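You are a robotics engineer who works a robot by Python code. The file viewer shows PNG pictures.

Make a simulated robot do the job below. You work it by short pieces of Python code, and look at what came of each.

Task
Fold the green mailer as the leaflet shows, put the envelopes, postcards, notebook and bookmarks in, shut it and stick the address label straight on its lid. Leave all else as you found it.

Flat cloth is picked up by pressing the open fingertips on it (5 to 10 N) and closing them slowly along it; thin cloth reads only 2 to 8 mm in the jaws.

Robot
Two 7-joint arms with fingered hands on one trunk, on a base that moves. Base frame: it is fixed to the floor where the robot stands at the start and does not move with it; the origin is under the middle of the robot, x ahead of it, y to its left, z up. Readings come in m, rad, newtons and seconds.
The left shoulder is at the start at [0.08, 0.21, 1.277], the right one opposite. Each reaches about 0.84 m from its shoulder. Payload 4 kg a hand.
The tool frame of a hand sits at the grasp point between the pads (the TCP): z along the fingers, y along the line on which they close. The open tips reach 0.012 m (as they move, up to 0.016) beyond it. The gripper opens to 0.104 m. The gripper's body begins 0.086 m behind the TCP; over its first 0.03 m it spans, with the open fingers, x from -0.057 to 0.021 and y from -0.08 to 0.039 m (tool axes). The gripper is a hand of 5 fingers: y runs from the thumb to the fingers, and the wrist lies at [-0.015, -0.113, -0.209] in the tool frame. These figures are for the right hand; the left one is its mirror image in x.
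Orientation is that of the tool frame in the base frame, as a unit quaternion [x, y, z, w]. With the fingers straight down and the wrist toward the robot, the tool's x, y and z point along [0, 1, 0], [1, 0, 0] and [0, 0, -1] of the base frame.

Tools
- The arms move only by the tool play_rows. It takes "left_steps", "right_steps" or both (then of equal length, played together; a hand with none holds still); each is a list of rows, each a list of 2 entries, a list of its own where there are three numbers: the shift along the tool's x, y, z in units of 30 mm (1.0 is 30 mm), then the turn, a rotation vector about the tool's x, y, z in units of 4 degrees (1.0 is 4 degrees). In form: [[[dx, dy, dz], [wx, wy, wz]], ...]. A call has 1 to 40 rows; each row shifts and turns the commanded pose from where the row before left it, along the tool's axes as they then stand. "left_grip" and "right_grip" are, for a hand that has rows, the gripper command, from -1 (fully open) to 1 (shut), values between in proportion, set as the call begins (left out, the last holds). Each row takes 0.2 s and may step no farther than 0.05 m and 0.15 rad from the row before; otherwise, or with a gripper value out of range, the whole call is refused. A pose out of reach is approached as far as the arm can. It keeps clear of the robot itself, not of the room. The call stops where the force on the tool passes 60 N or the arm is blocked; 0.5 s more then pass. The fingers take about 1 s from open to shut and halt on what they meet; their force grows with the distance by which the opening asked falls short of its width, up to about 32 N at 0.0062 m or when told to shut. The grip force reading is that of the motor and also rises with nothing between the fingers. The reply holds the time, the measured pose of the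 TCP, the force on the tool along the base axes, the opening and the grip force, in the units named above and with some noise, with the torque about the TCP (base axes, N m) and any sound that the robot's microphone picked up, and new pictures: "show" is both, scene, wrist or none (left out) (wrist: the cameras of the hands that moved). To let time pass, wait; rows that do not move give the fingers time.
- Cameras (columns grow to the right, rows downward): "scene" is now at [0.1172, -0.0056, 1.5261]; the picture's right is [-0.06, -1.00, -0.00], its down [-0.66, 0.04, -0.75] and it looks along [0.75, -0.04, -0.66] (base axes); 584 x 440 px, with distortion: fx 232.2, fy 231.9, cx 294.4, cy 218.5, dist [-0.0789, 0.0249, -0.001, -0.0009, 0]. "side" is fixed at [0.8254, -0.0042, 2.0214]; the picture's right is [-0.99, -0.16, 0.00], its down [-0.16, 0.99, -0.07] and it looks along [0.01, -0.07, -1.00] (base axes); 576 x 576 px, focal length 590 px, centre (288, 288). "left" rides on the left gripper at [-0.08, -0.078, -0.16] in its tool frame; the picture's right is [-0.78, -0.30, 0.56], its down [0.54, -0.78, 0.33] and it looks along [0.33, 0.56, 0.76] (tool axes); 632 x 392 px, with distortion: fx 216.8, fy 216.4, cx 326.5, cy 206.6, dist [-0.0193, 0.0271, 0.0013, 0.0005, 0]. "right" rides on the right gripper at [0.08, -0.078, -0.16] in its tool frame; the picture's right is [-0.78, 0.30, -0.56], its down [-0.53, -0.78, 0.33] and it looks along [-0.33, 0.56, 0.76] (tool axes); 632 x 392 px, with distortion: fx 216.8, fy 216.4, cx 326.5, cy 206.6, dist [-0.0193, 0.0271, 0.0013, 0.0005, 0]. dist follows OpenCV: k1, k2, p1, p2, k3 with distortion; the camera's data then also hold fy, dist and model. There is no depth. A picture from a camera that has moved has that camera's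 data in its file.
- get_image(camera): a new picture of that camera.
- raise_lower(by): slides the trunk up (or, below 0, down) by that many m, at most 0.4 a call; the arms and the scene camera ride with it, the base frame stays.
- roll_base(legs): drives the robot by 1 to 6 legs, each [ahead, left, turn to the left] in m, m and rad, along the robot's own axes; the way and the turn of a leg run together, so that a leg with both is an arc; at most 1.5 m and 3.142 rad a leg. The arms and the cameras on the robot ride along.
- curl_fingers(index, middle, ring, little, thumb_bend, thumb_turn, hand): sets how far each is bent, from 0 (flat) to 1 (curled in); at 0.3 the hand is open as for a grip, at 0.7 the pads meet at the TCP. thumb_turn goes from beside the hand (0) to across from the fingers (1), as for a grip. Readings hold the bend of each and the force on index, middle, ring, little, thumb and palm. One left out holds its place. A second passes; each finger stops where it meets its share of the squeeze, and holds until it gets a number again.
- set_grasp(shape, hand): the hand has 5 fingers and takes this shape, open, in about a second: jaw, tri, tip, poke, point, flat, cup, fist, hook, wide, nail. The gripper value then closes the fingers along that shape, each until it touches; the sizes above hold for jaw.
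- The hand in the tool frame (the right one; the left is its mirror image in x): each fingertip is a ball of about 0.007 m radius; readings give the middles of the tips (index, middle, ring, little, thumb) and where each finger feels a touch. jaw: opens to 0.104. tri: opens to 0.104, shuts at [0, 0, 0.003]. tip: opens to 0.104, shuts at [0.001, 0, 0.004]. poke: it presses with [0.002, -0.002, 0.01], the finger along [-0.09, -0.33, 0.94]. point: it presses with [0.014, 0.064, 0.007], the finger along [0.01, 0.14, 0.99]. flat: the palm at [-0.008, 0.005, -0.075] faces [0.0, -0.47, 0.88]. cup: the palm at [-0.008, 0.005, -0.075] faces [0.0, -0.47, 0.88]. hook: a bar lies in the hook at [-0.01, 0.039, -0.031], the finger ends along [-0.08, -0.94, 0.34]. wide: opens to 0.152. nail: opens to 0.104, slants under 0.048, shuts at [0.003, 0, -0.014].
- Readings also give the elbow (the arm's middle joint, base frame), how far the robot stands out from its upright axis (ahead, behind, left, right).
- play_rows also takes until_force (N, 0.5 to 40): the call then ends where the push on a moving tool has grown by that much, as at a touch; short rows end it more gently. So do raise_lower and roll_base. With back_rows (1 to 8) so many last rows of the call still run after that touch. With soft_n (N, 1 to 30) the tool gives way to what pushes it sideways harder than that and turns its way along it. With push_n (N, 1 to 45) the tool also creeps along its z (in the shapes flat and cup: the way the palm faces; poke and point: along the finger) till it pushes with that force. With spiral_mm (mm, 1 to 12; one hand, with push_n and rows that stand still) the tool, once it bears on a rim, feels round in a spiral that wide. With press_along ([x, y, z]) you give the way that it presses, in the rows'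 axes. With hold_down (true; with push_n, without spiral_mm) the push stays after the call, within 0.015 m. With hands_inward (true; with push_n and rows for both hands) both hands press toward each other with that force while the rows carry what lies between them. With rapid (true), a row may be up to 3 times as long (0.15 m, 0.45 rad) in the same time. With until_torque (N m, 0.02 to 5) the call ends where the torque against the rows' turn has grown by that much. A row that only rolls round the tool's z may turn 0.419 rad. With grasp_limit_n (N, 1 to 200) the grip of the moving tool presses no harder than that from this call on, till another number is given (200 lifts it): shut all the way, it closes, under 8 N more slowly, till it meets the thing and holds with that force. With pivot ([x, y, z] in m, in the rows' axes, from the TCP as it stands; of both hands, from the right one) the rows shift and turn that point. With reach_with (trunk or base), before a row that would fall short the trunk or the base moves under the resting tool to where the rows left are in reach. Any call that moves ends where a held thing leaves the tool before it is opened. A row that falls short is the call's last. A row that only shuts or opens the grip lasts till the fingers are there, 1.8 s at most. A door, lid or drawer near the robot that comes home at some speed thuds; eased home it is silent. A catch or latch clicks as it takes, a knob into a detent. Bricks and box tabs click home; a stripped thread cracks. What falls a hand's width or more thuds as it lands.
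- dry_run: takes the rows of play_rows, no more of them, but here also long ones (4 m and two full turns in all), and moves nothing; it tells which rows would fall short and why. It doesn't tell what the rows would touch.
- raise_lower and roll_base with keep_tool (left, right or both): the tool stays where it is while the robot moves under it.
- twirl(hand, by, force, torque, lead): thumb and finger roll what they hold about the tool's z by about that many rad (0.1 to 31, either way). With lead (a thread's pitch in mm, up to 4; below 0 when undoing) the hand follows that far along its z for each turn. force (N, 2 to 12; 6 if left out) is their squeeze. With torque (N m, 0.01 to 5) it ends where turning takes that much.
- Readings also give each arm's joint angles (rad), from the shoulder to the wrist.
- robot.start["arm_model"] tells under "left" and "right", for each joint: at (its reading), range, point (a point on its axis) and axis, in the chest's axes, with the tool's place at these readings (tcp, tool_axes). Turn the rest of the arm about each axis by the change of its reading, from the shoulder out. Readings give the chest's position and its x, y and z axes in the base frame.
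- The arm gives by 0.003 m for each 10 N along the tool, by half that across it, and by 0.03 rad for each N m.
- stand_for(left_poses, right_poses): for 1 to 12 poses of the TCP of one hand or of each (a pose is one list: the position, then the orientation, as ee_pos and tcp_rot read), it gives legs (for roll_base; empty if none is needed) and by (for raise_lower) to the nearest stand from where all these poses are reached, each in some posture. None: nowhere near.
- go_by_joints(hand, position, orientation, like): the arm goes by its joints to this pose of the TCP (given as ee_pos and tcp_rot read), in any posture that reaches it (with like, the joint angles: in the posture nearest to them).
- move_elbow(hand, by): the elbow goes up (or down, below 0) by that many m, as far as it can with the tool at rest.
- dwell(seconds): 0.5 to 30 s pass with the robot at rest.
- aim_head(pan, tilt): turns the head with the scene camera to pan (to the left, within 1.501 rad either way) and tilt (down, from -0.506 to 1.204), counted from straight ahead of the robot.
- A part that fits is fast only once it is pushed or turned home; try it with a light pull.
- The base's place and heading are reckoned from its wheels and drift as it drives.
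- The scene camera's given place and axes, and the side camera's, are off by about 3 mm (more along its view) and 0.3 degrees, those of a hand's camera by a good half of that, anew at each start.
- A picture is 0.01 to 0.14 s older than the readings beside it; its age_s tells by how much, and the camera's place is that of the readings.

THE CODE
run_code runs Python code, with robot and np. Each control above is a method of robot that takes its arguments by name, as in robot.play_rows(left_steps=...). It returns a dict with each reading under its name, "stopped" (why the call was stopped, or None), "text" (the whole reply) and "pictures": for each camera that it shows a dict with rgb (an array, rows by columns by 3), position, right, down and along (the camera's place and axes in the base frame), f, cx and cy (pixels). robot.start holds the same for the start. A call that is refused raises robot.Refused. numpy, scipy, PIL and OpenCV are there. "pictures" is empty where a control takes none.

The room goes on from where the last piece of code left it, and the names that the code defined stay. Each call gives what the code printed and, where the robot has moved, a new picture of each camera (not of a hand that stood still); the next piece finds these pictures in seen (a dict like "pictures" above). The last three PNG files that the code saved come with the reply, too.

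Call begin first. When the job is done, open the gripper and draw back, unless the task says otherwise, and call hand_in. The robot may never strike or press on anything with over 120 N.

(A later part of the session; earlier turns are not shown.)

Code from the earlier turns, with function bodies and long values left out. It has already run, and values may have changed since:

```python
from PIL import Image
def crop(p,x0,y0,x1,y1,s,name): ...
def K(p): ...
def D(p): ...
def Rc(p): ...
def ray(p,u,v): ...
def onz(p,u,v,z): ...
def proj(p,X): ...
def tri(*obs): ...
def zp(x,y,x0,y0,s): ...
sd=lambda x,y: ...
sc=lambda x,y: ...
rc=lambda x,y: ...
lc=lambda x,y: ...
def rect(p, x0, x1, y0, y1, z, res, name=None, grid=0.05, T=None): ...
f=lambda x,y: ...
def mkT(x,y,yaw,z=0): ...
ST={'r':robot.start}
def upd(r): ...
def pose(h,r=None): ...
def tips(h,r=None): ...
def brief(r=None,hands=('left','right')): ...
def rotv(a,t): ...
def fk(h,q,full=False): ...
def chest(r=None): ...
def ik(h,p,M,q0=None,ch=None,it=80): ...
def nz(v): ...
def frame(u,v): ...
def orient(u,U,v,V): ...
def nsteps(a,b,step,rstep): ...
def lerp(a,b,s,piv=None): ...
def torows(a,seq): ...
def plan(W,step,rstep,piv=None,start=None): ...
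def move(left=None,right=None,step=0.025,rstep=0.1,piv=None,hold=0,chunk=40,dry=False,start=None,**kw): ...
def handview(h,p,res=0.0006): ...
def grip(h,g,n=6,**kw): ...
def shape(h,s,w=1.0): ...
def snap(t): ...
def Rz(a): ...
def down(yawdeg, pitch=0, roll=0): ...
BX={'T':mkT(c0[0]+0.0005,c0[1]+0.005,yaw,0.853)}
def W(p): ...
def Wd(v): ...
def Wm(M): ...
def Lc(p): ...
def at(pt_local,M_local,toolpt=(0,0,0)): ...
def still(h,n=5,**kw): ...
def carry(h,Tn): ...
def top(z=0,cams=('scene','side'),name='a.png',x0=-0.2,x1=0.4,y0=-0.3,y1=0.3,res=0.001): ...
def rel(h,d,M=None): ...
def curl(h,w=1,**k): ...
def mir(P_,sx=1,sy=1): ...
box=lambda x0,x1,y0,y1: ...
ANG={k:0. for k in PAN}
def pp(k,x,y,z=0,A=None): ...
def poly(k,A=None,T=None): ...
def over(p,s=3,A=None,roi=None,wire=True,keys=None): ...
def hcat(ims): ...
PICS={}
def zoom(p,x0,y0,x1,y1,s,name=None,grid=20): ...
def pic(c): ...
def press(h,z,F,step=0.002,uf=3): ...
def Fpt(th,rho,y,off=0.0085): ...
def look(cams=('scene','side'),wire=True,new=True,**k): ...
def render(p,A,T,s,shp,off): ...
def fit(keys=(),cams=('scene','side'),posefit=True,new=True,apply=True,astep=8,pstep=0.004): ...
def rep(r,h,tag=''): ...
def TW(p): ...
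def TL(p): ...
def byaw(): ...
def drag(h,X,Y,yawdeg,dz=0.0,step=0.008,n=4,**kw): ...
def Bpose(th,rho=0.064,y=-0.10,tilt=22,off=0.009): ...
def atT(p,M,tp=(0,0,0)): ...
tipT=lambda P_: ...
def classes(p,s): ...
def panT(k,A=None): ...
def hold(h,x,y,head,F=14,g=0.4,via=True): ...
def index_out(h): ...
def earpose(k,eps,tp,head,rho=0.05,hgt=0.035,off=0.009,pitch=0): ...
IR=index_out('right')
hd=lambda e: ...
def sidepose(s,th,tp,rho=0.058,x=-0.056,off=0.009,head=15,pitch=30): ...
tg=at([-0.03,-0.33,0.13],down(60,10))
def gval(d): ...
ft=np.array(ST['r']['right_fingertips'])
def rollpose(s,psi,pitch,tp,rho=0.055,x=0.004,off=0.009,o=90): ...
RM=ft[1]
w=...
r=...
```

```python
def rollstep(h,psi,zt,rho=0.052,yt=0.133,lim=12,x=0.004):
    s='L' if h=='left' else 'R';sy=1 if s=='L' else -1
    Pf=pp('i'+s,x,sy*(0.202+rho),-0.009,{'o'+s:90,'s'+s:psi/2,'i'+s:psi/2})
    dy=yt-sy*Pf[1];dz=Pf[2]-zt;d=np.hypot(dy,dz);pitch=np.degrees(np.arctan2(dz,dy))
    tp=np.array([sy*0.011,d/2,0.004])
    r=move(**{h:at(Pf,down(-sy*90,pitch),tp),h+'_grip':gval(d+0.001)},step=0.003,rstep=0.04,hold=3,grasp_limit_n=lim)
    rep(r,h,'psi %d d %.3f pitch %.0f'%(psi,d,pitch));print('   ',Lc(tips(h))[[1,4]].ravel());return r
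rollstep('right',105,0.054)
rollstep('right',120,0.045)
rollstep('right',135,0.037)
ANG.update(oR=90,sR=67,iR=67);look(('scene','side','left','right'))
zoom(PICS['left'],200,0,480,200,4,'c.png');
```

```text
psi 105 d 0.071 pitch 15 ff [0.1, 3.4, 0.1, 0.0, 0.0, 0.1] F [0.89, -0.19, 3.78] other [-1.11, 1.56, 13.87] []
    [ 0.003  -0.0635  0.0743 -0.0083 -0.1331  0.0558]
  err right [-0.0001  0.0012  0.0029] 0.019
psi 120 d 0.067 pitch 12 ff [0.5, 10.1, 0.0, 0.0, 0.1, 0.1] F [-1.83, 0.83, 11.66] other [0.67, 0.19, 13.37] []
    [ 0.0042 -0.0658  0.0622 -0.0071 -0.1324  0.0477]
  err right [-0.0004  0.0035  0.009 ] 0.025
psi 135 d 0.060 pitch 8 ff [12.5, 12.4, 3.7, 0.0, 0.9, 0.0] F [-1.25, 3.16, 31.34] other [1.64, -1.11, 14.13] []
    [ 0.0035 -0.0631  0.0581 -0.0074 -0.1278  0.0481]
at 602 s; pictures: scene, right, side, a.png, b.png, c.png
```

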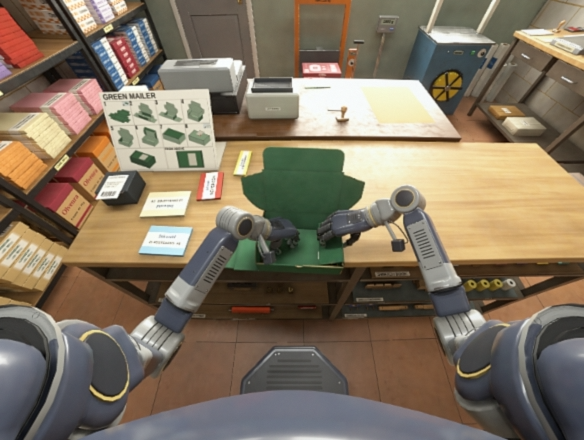

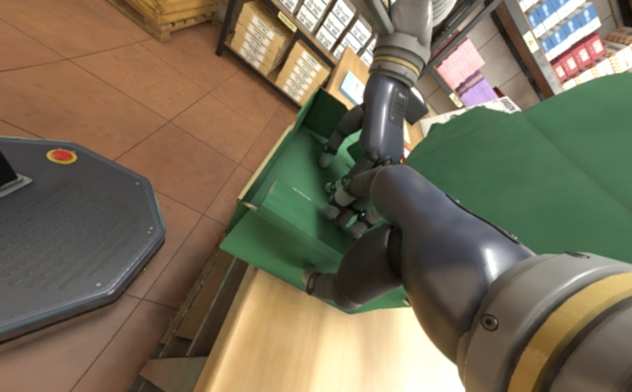

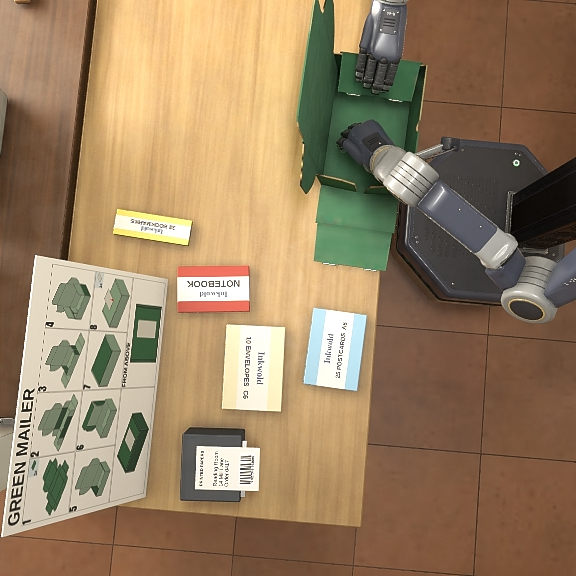

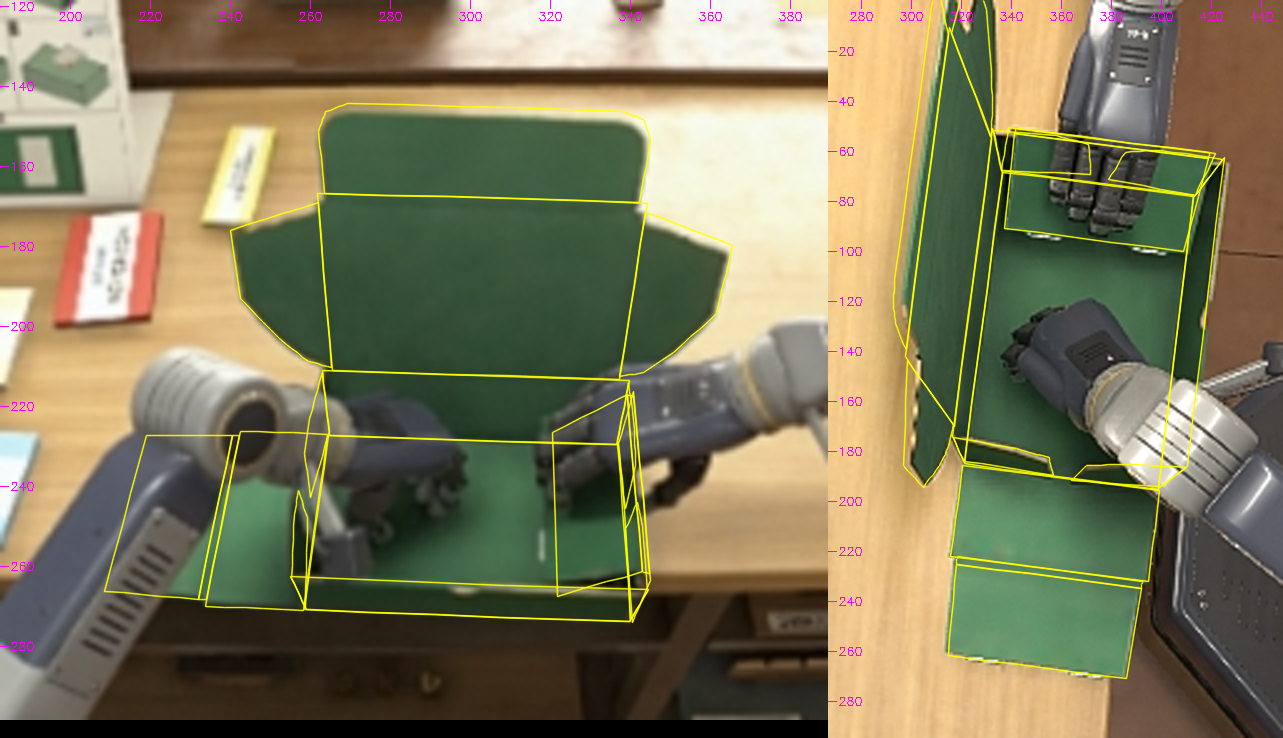

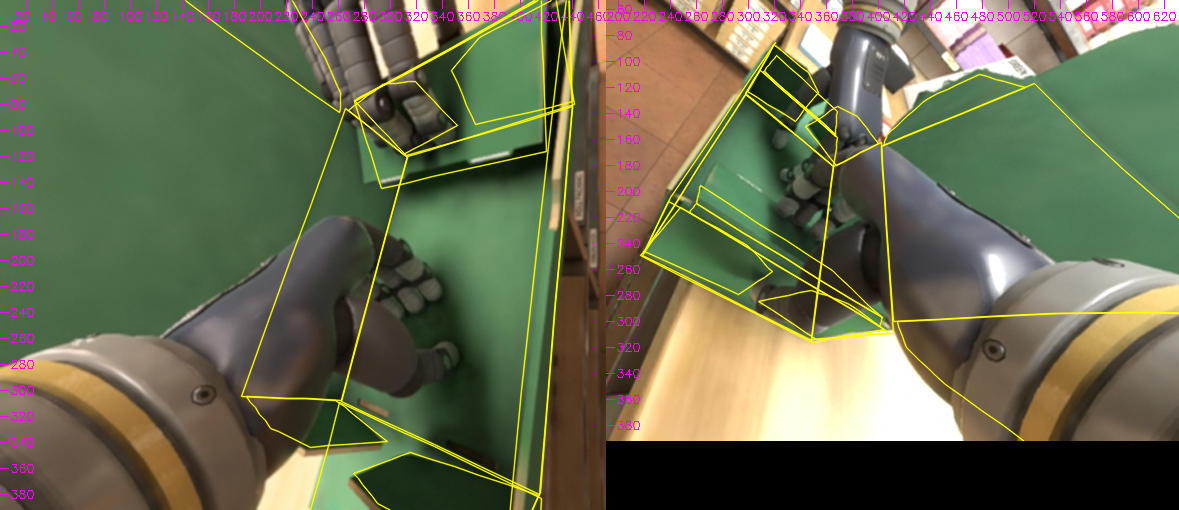

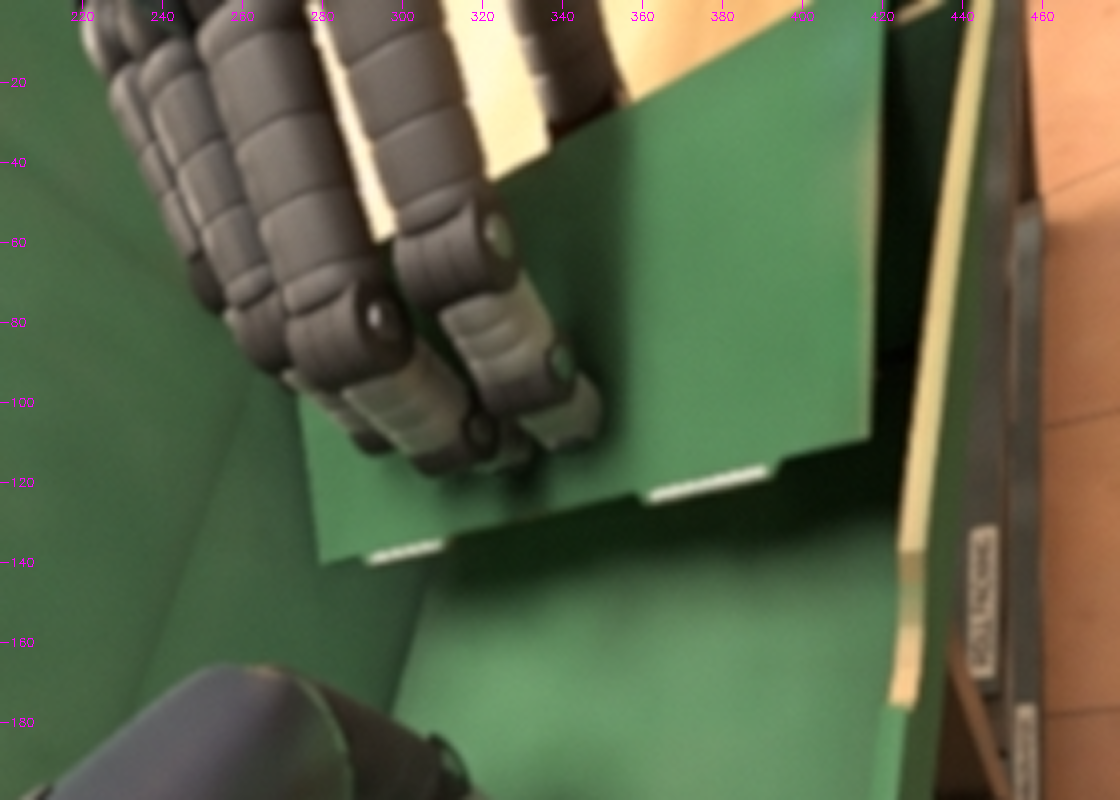

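```python
r=move(right=rel('right',[0,0,0.025]),step=0.006,hold=3);rep(r,'right')
grip('right',gval(0.085),4)
r=move(right=rel('right',Wd([0,-0.02,0.03])),step=0.006,hold=3);rep(r,'right')
look(('scene','side','left','right'),wire=False)
zoom(PICS['left'],200,0,480,200,4,'c.png');
```

```text
err right [ 0.0017 -0.0051 -0.0125] 0.048
 ff [1.2, 1.1, 0.0, 0.0, 1.6, 0.0] F [0.34, 0.51, 1.56] other [0.17, 0.86, 14.36] []
 ff [0.1, 0.1, 0.1, 0.1, 0.0, 0.0] F [0.07, 0.02, 0.32] other [-1.12, 0.67, 14.76] []
at 609 s; pictures: scene, right, side, a.png, b.png, c.png
```

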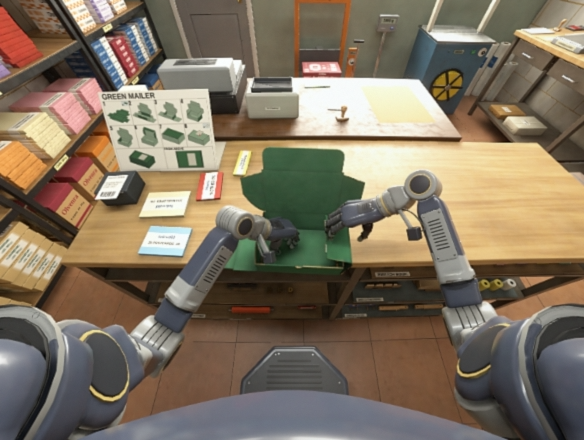

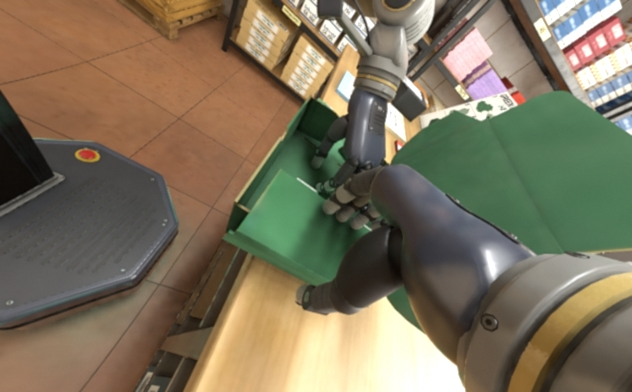

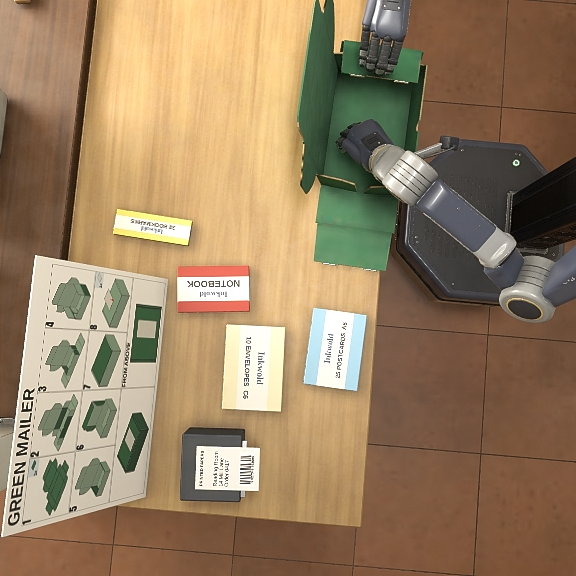

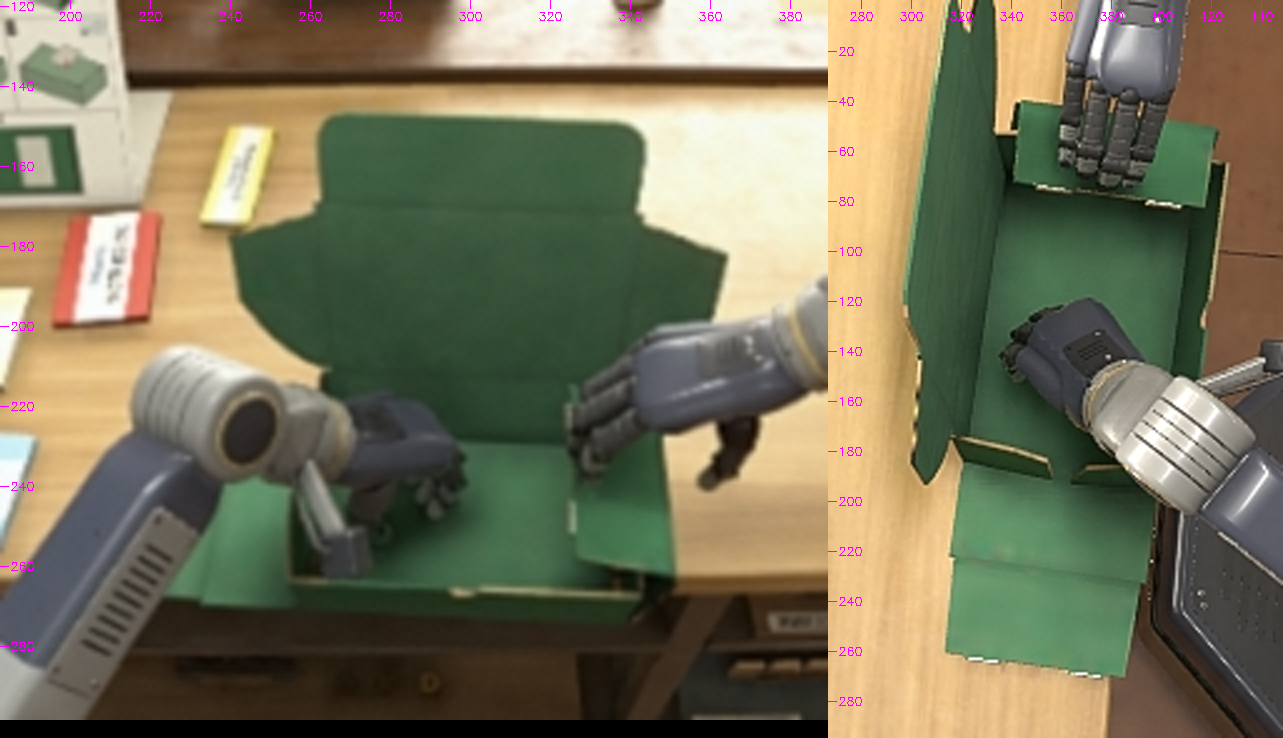

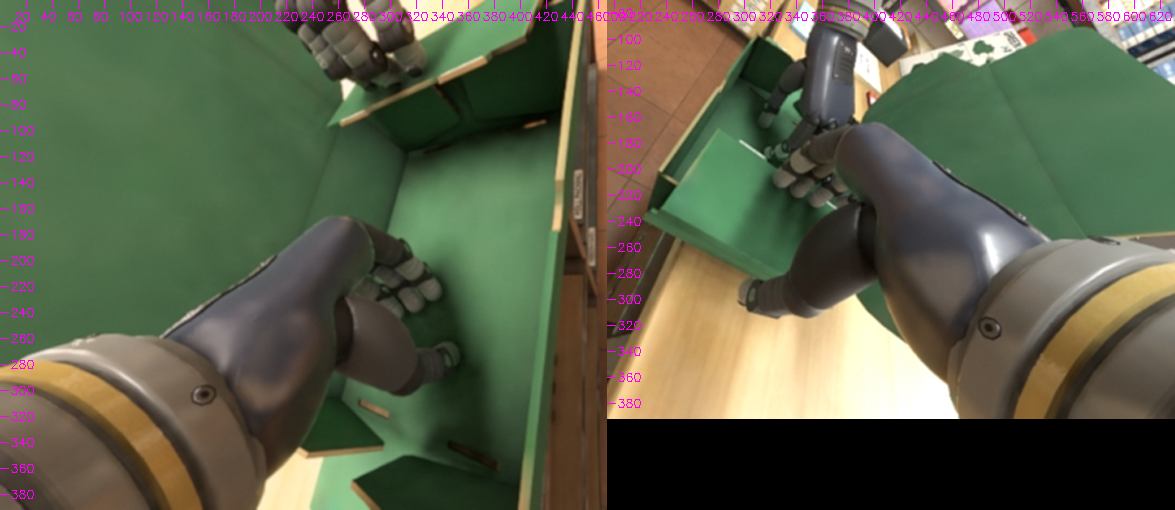

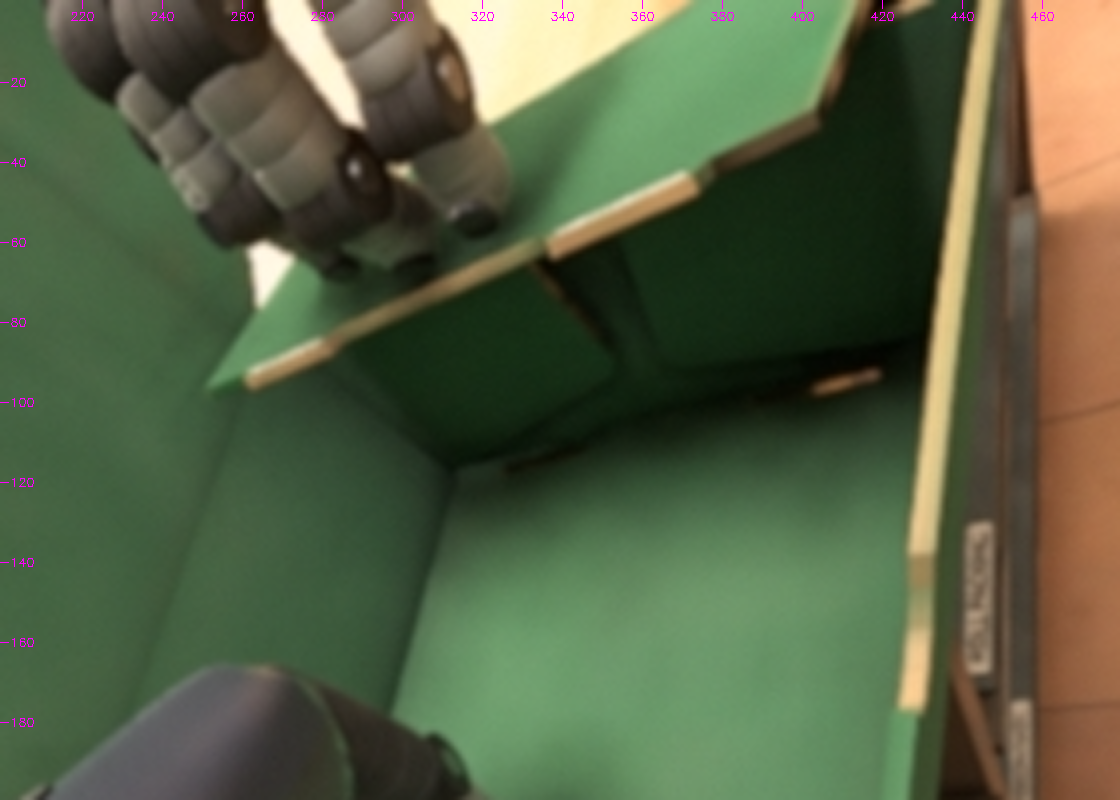

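```python
CAMP={'right':np.array([0.08,-0.078,-0.16]),'left':np.array([-0.08,-0.078,-0.16])}
move(right=[rel('right',Wd([0,-0.02,0.05])),at([0,-0.24,0.15],down(70,20))])
grip('right',0.9,4)
tg=at([-0.15,-0.127,0.125],down(-5,35),CAMP['right']);print(Lc(tg[0]),ik('right',*tg)[:2])
move(right=[at([0.0,-0.24,0.13],down(10,30)),tg]);brief(hands=['right'])
p=pic('right');PICS['right']=p;u=proj(p,W([-0.07,-0.12,0.075]))[0];print(u,Lc(p['position']))
x0,y0=int(u[0]-110),int(u[1]-110);zoom(p,max(x0,0),max(y0,0),x0+220,y0+220,5,'c.png');
```

```text
err right [-0.0016 -0.0019 -0.0022] 0.002
[-0.0019 -0.2203  0.0387] (array([ 1.4405, -0.7382, -0.5958,  1.9312,  0.9887, -0.7079, -1.6107]), np.float64(6.517777041516671e-05))
  err right [ 0.0026 -0.0029  0.0013] 0.003
t 617.8 stopped: None base [0.2788, -0.4307, 0.066] chest z 1.2796
  right pos [0.735, -0.6475, 0.902] F [0.0, -0.4, -0.2] ff [0.0, 0.0, 0.1, 0.0, 0.0, 0.0] w 0.0054 q [1.286, -0.663, -0.567, 1.929, 0.983, -0.607, -1.492]
  >> left_still pressing with: 14
  >> left_touch: [[-0.0099, 0.024, 0.0122], -, -, -, [-0.0041, -0.0262, 0.012]]
  >> right joints allow a turn about the tool's z of: [2.269, -5.236]
[184.7438 196.3364] [-0.1455 -0.1291  0.1276]
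at 618 s; pictures: scene, right, side, c.png
```

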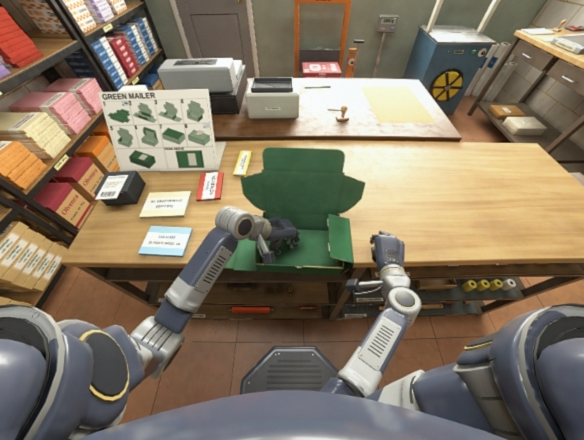

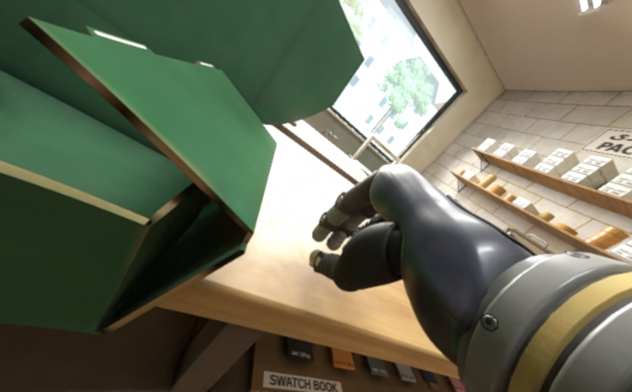

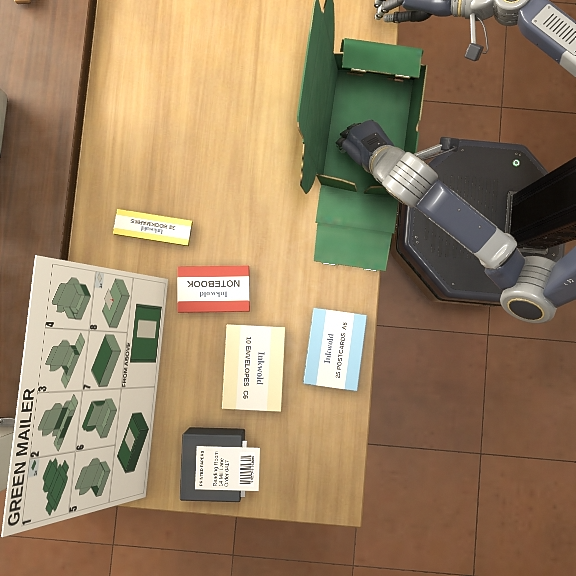

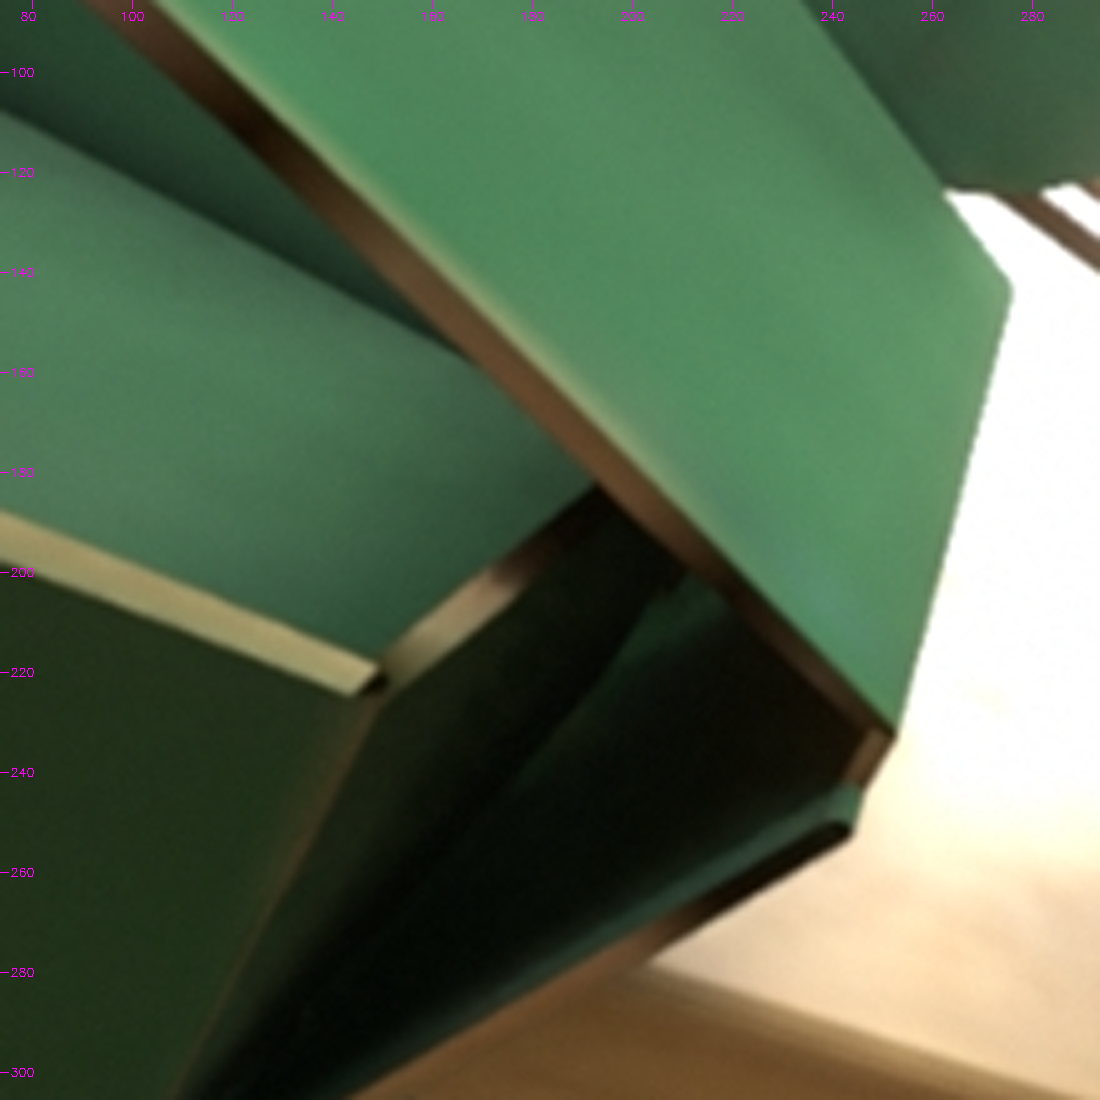

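```python
def profile(p,x,y0,y1,z0,z1,res=0.0002,gamma=0.55):
    T=np.eye(4);T[:3,:3]=np.array([[0,0,1],[0,1,0],[-1,0,0]]).T;T[:3,3]=[x,0,0]
    q=dict(p);q['rgb']=(255*(p['rgb']/255.)**gamma).astype(np.uint8)
    return rect(q,z0,z1,y0,y1,0,res,T=BX['T']@T,grid=0.01)
a=profile(p,-0.074,-0.16,-0.05,-0.005,0.115,0.00013);b=profile(p,-0.085,-0.16,-0.08,-0.005,0.115,0.00013)
Image.fromarray(hcat([a,b])).save('a.png')
ANG.update(oR=70,sR=25,iR=65,B=83,F=83)
q=dict(p);q['rgb']=(255*(p['rgb']/255.)**0.55).astype(np.uint8)
Image.fromarray(over(q,3,roi=(0,0,330,392))).save('b.png')
```

```text
at 618 s; pictures: a.png, b.png
```

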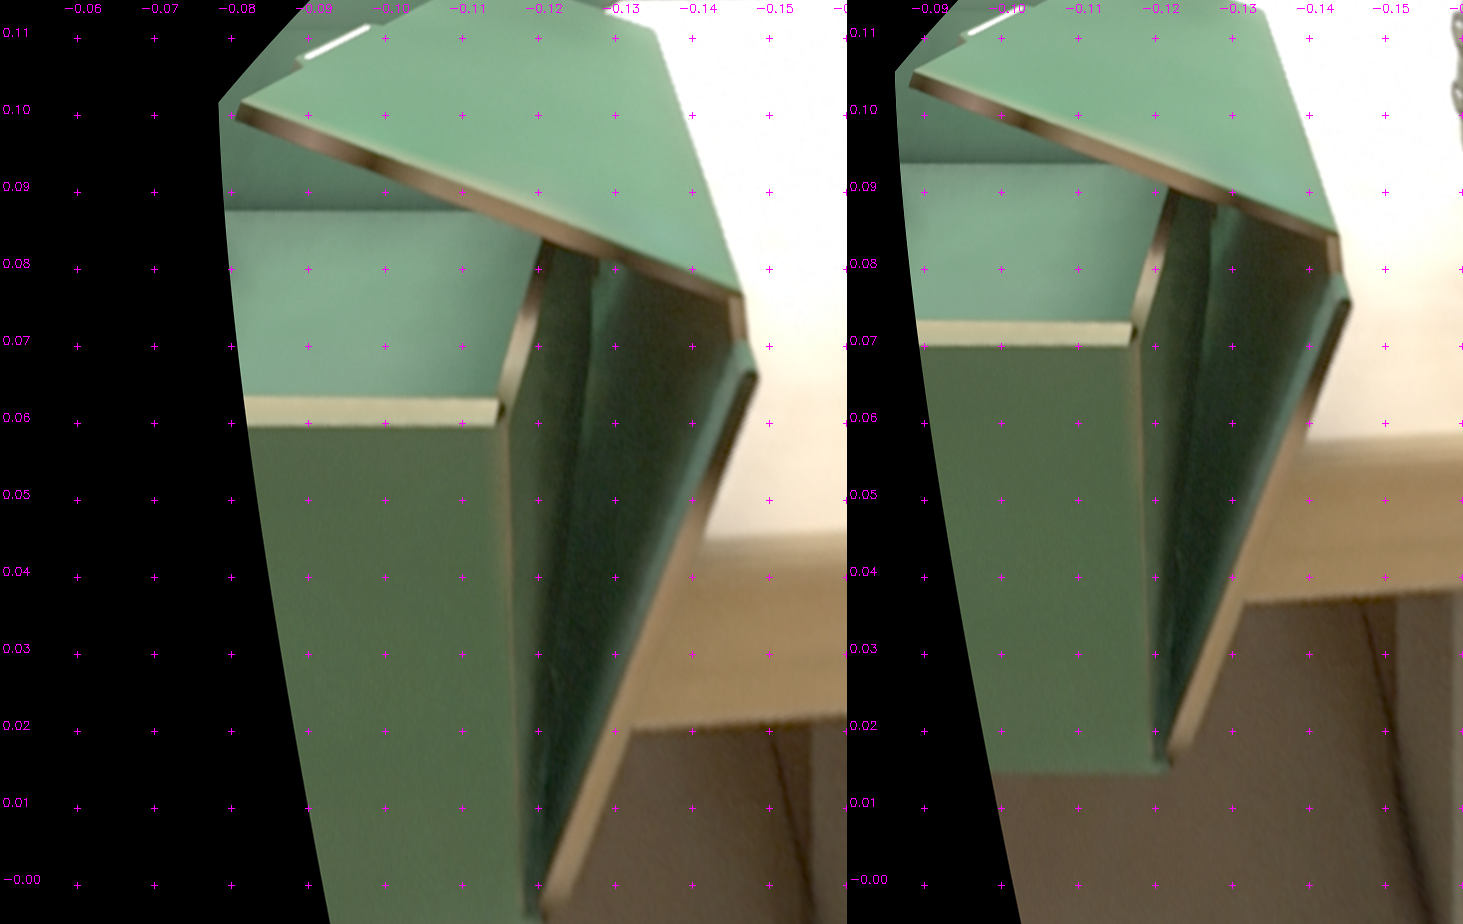

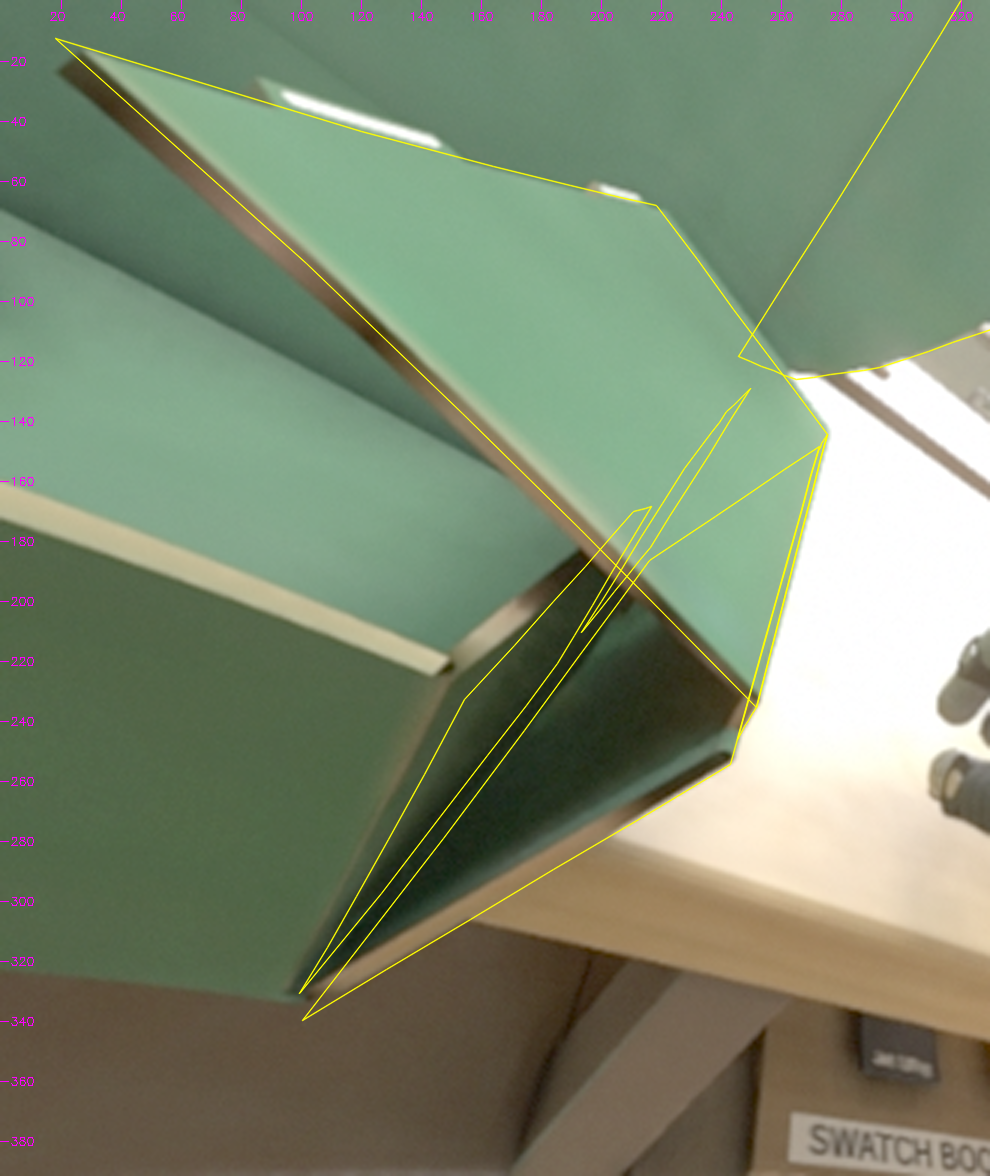

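```python
move(right=[at([0.0,-0.24,0.13],down(10,30)),at([0,-0.22,0.16],down(70,20))])
grip('right',gval(0.074),5)
def jawat(h,fy,fz,pitch,d,x=0.004):
    sy=1 if h=='left' else -1
    return at([x,sy*fy,fz],down(-sy*90,pitch),[sy*0.011,d/2,0.004])
def jstep(h,fy,fz,pitch,d,uf=5,lim=12,step=0.003):
    kw={h:jawat(h,fy,fz,pitch,d)}
    if abs(ST['r'][h+'_width']+0.014-d)>0.004: kw[h+'_grip']=gval(d+0.001)
    r=move(**kw,step=step,rstep=0.04,hold=3,grasp_limit_n=lim,until_force=uf)
    rep(r,h,'fy %.3f fz %.3f'%(fy,fz));print('   ',Lc(tips(h))[[1,4]].ravel(),r[h+'_ft_force']);return r
move(right=[jawat('right',0.095,0.135,20,0.074),jawat('right',0.095,0.106,20,0.074)])
for fy,fz,pi in ((0.085,0.098,20),(0.074,0.09,20),(0.070,0.082,17),(0.069,0.074,14),(0.069,0.067,11)):
    r=jstep('right',fy,fz,pi,0.074)
    if r['stopped']:break
ANG.update(oR=88,sR=45,iR=68);look(('scene','side','left','right'))
```

```text
err right [-0.0006  0.0014 -0.0026] 0.01
fy 0.085 fz 0.098 ff [0.0, 0.2, 0.0, 0.0, 0.1, 0.0] F [-0.16, -0.03, 0.01] other [0.08, 0.14, 13.95] []
    [ 0.0027 -0.0841  0.0956 -0.0074 -0.1535  0.0706] [0.1, -0.3, 0.2]
fy 0.074 fz 0.090 ff [0.1, 0.2, 0.0, 0.0, 0.4, 0.1] F [-0.14, -0.46, 0.22] other [-0.19, 0.66, 14.08] []
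    [ 0.0045 -0.0754  0.0924 -0.0063 -0.1448  0.0676] [-0.6, 0.1, 0.6]
fy 0.070 fz 0.082 ff [0.0, 1.8, 0.0, 0.1, 0.1, 0.0] F [0.5, 0.02, 1.31] other [-0.33, 0.14, 14.4] []
    [ 0.0038 -0.0681  0.0805 -0.0073 -0.1388  0.0595] [0.9, 0.4, 2.5]
  err right [0.     0.     0.0036] 0.005
fy 0.069 fz 0.074 ff [0.2, 6.3, 0.0, 0.1, 0.1, 0.1] F [0.89, 2.2, 5.3] other [-0.15, 0.1, 14.1] []
    [ 0.0034 -0.0682  0.0787 -0.0071 -0.1411  0.0601] [0.7, 2.6, 5.9]
STOP stopped in row 4 (right hand): the force on the tool changed by as much as was asked; the commanded pose now lies on the row's line, as far along as the tool got
  err right [-0.0006  0.0028  0.0075] 0.043
fy 0.069 fz 0.067 ff [0.0, 6.2, 0.0, 0.1, 0.4, 0.0] F None other None []
    [ 0.0042 -0.0686  0.0746 -0.0074 -0.1387  0.0595] [-0.2, 2.9, 5.7]
at 635 s; pictures: scene, right, side, a.png, b.png
```

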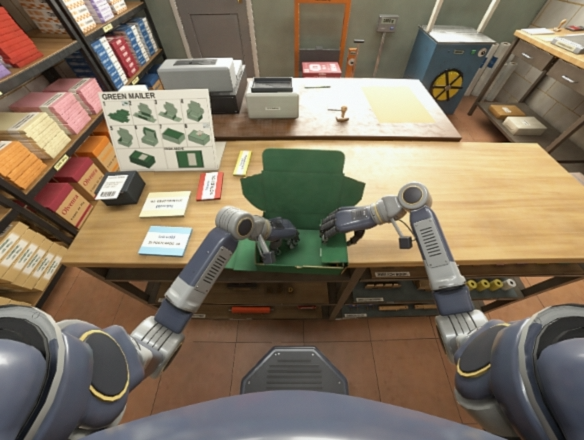

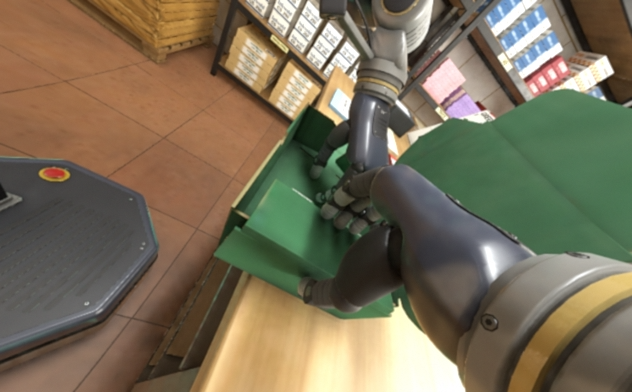

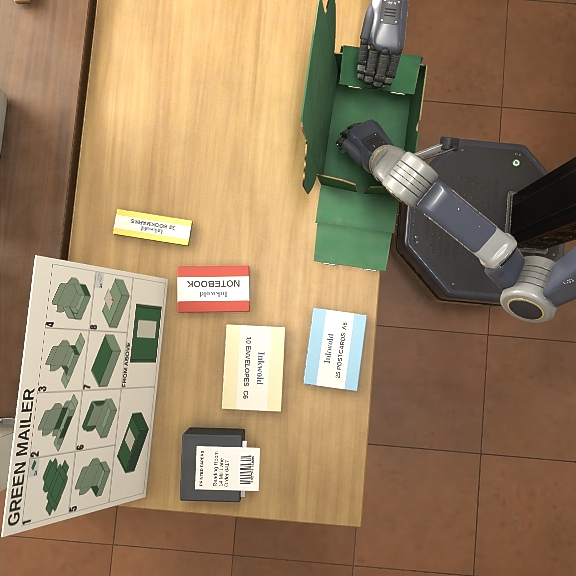

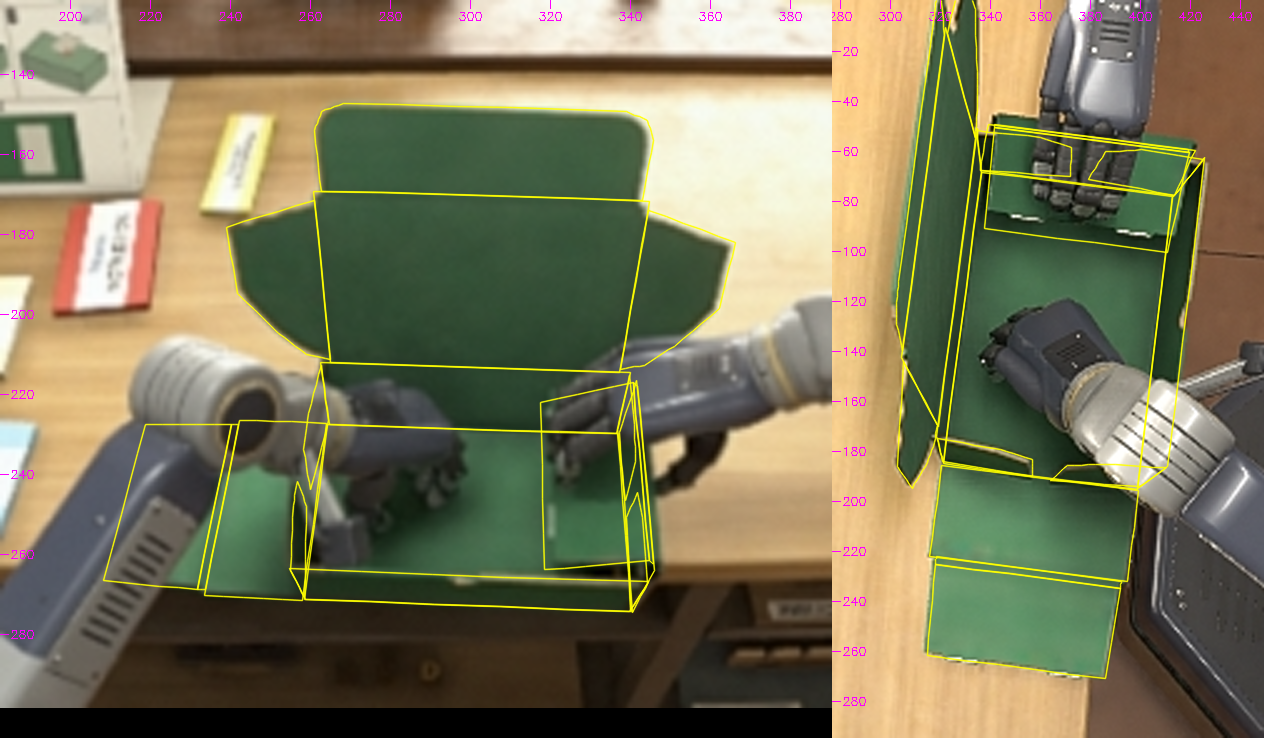

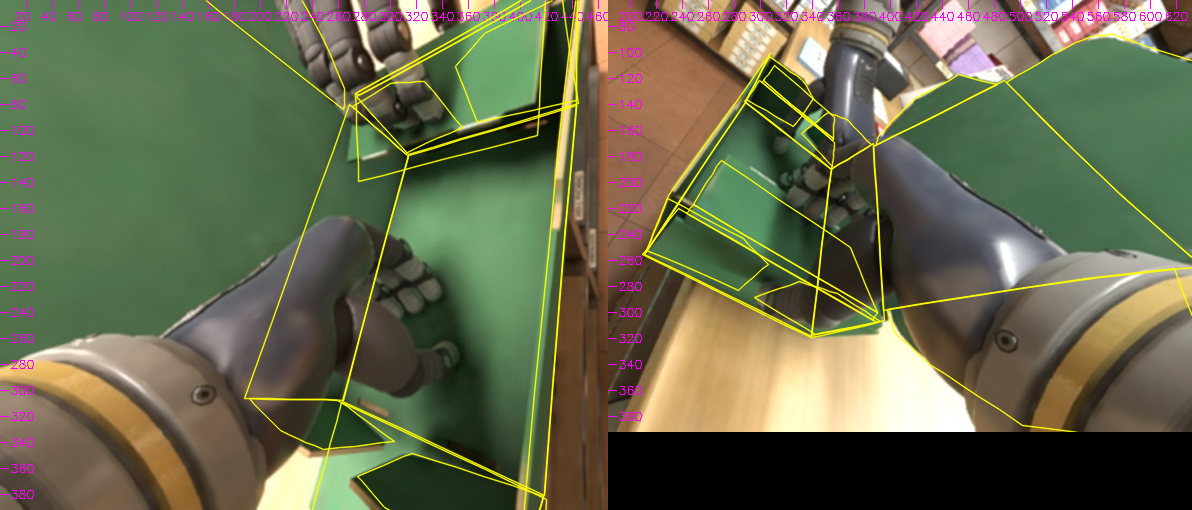

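```python
move(right=[jawat('right',0.08,0.095,20,0.074),jawat('right',0.1,0.115,20,0.074),jawat('right',0.14,0.16,20,0.074)],step=0.012)
move(right=at([-0.02,-0.27,0.2],down(70,10)))
IR=index_out('right');ANG.update(oR=70,sR=30,iR=60,B=83,F=82)
fit(['B','lid','tuck'],astep=2,posefit=False)
P1=pp('tuck',0.325,-0.085,-0.02);print(P1)
Mh=down(72,10)
w=[at([P1[0]+0.01,-0.16,P1[2]+0.01],Mh,IR),at(P1+[0.008,0,0],Mh,IR)]
for t in w:print(ik('right',*t)[:2])
move(right=w,dry=True)
move(right=w,step=0.015);look()
```

```text
err right [ 0.0005 -0.0001 -0.0041] 0.003
[[0.0114, 0.0919, -0.0193], [-0.0102, -0.0068, -0.0577], [-0.0254, -0.0091, -0.0628], [-0.0367, -0.0097, -0.0653], [0.0172, 0.0314, -0.0274]]
fit d [0. 0.] yaw 1.49 {'B': 82.8, 'lid': -3.8, 'tuck': 1.8} cost 28318
[ 0.1395 -0.085   0.2401]
(array([ 0.7831,  1.1578, -0.7987,  1.0349,  1.552 , -1.6126, -1.1216]), np.float64(5.651409195558588e-05))
(array([ 0.7008,  1.0914, -0.8385,  1.174 ,  1.4954, -1.5076, -0.9687]), np.float64(5.27701908502639e-05))
every row is in reach
right fingertips at the last pose, as now bent (base frame): [[0.879, -0.506, 1.103], [0.869, -0.612, 1.123], [0.883, -0.62, 1.129], [0.894, -0.624, 1.132], [0.855, -0.563, 1.101]]
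at 648 s; pictures: scene, right, side, a.png
```

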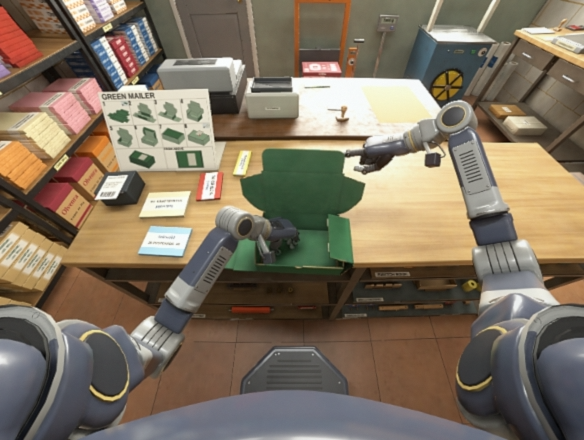

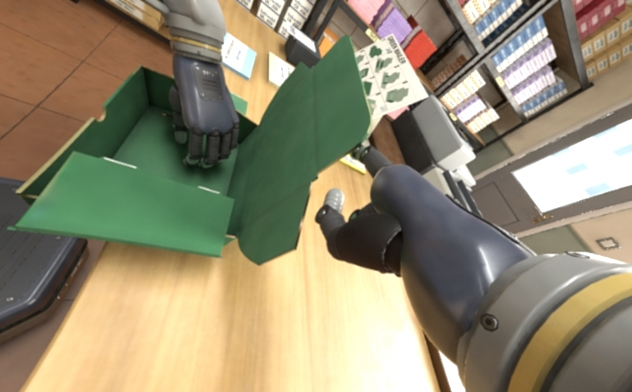

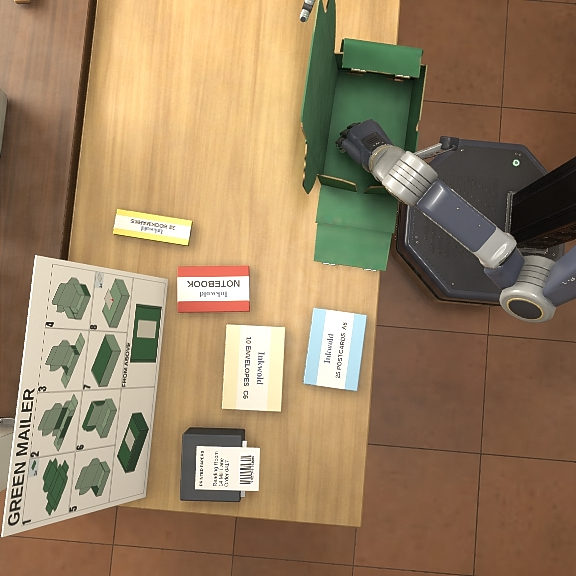

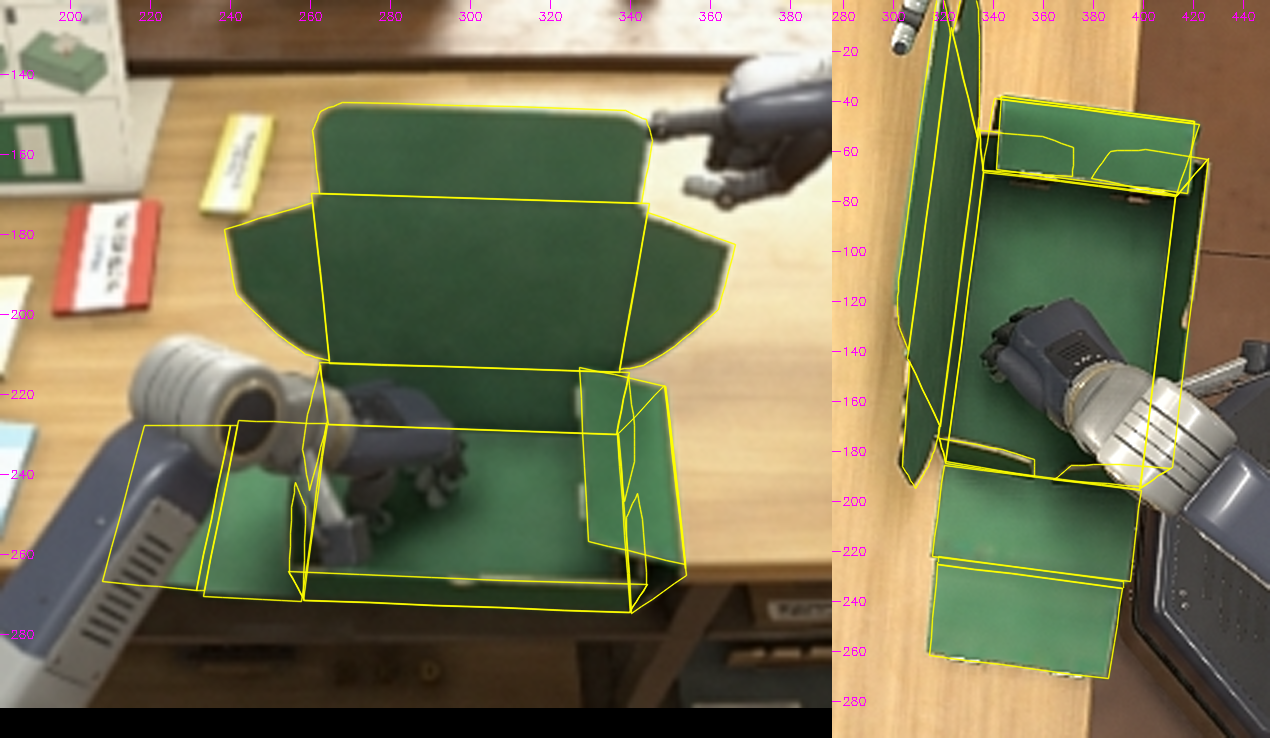

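```python
r=move(right=at([0.052,-0.085,0.245],Mh,IR),step=0.008,hold=3,until_force=4);rep(r,'right')
ANG.update(B=93,lid=6,tuck=3);fit(['B','lid','tuck'],astep=2,posefit=False);look(('scene','side'));Image.open('a.png').save('c.png')
r=move(right=[at([0.135,-0.085,0.243],Mh,IR),at([0.135,-0.17,0.26],Mh,IR)],step=0.006)
ANG.update(B=88,lid=0,tuck=2);fit(['B','lid','tuck'],astep=2,posefit=False);look(('scene','side','left'))
```

```text
ff [1.0, 0.0, 0.0, 0.0, 0.0, 0.0] F [1.17, 0.42, 0.25] other [-0.75, 0.82, 13.92] []
fit d [0. 0.] yaw 1.49 {'B': 92.5, 'lid': 8.5, 'tuck': 2.5} cost 25746
fit d [0. 0.] yaw 1.49 {'B': 89.5, 'lid': 0.5, 'tuck': 0.0} cost 26303
at 659 s; pictures: scene, right, side, c.png, a.png, b.png
```

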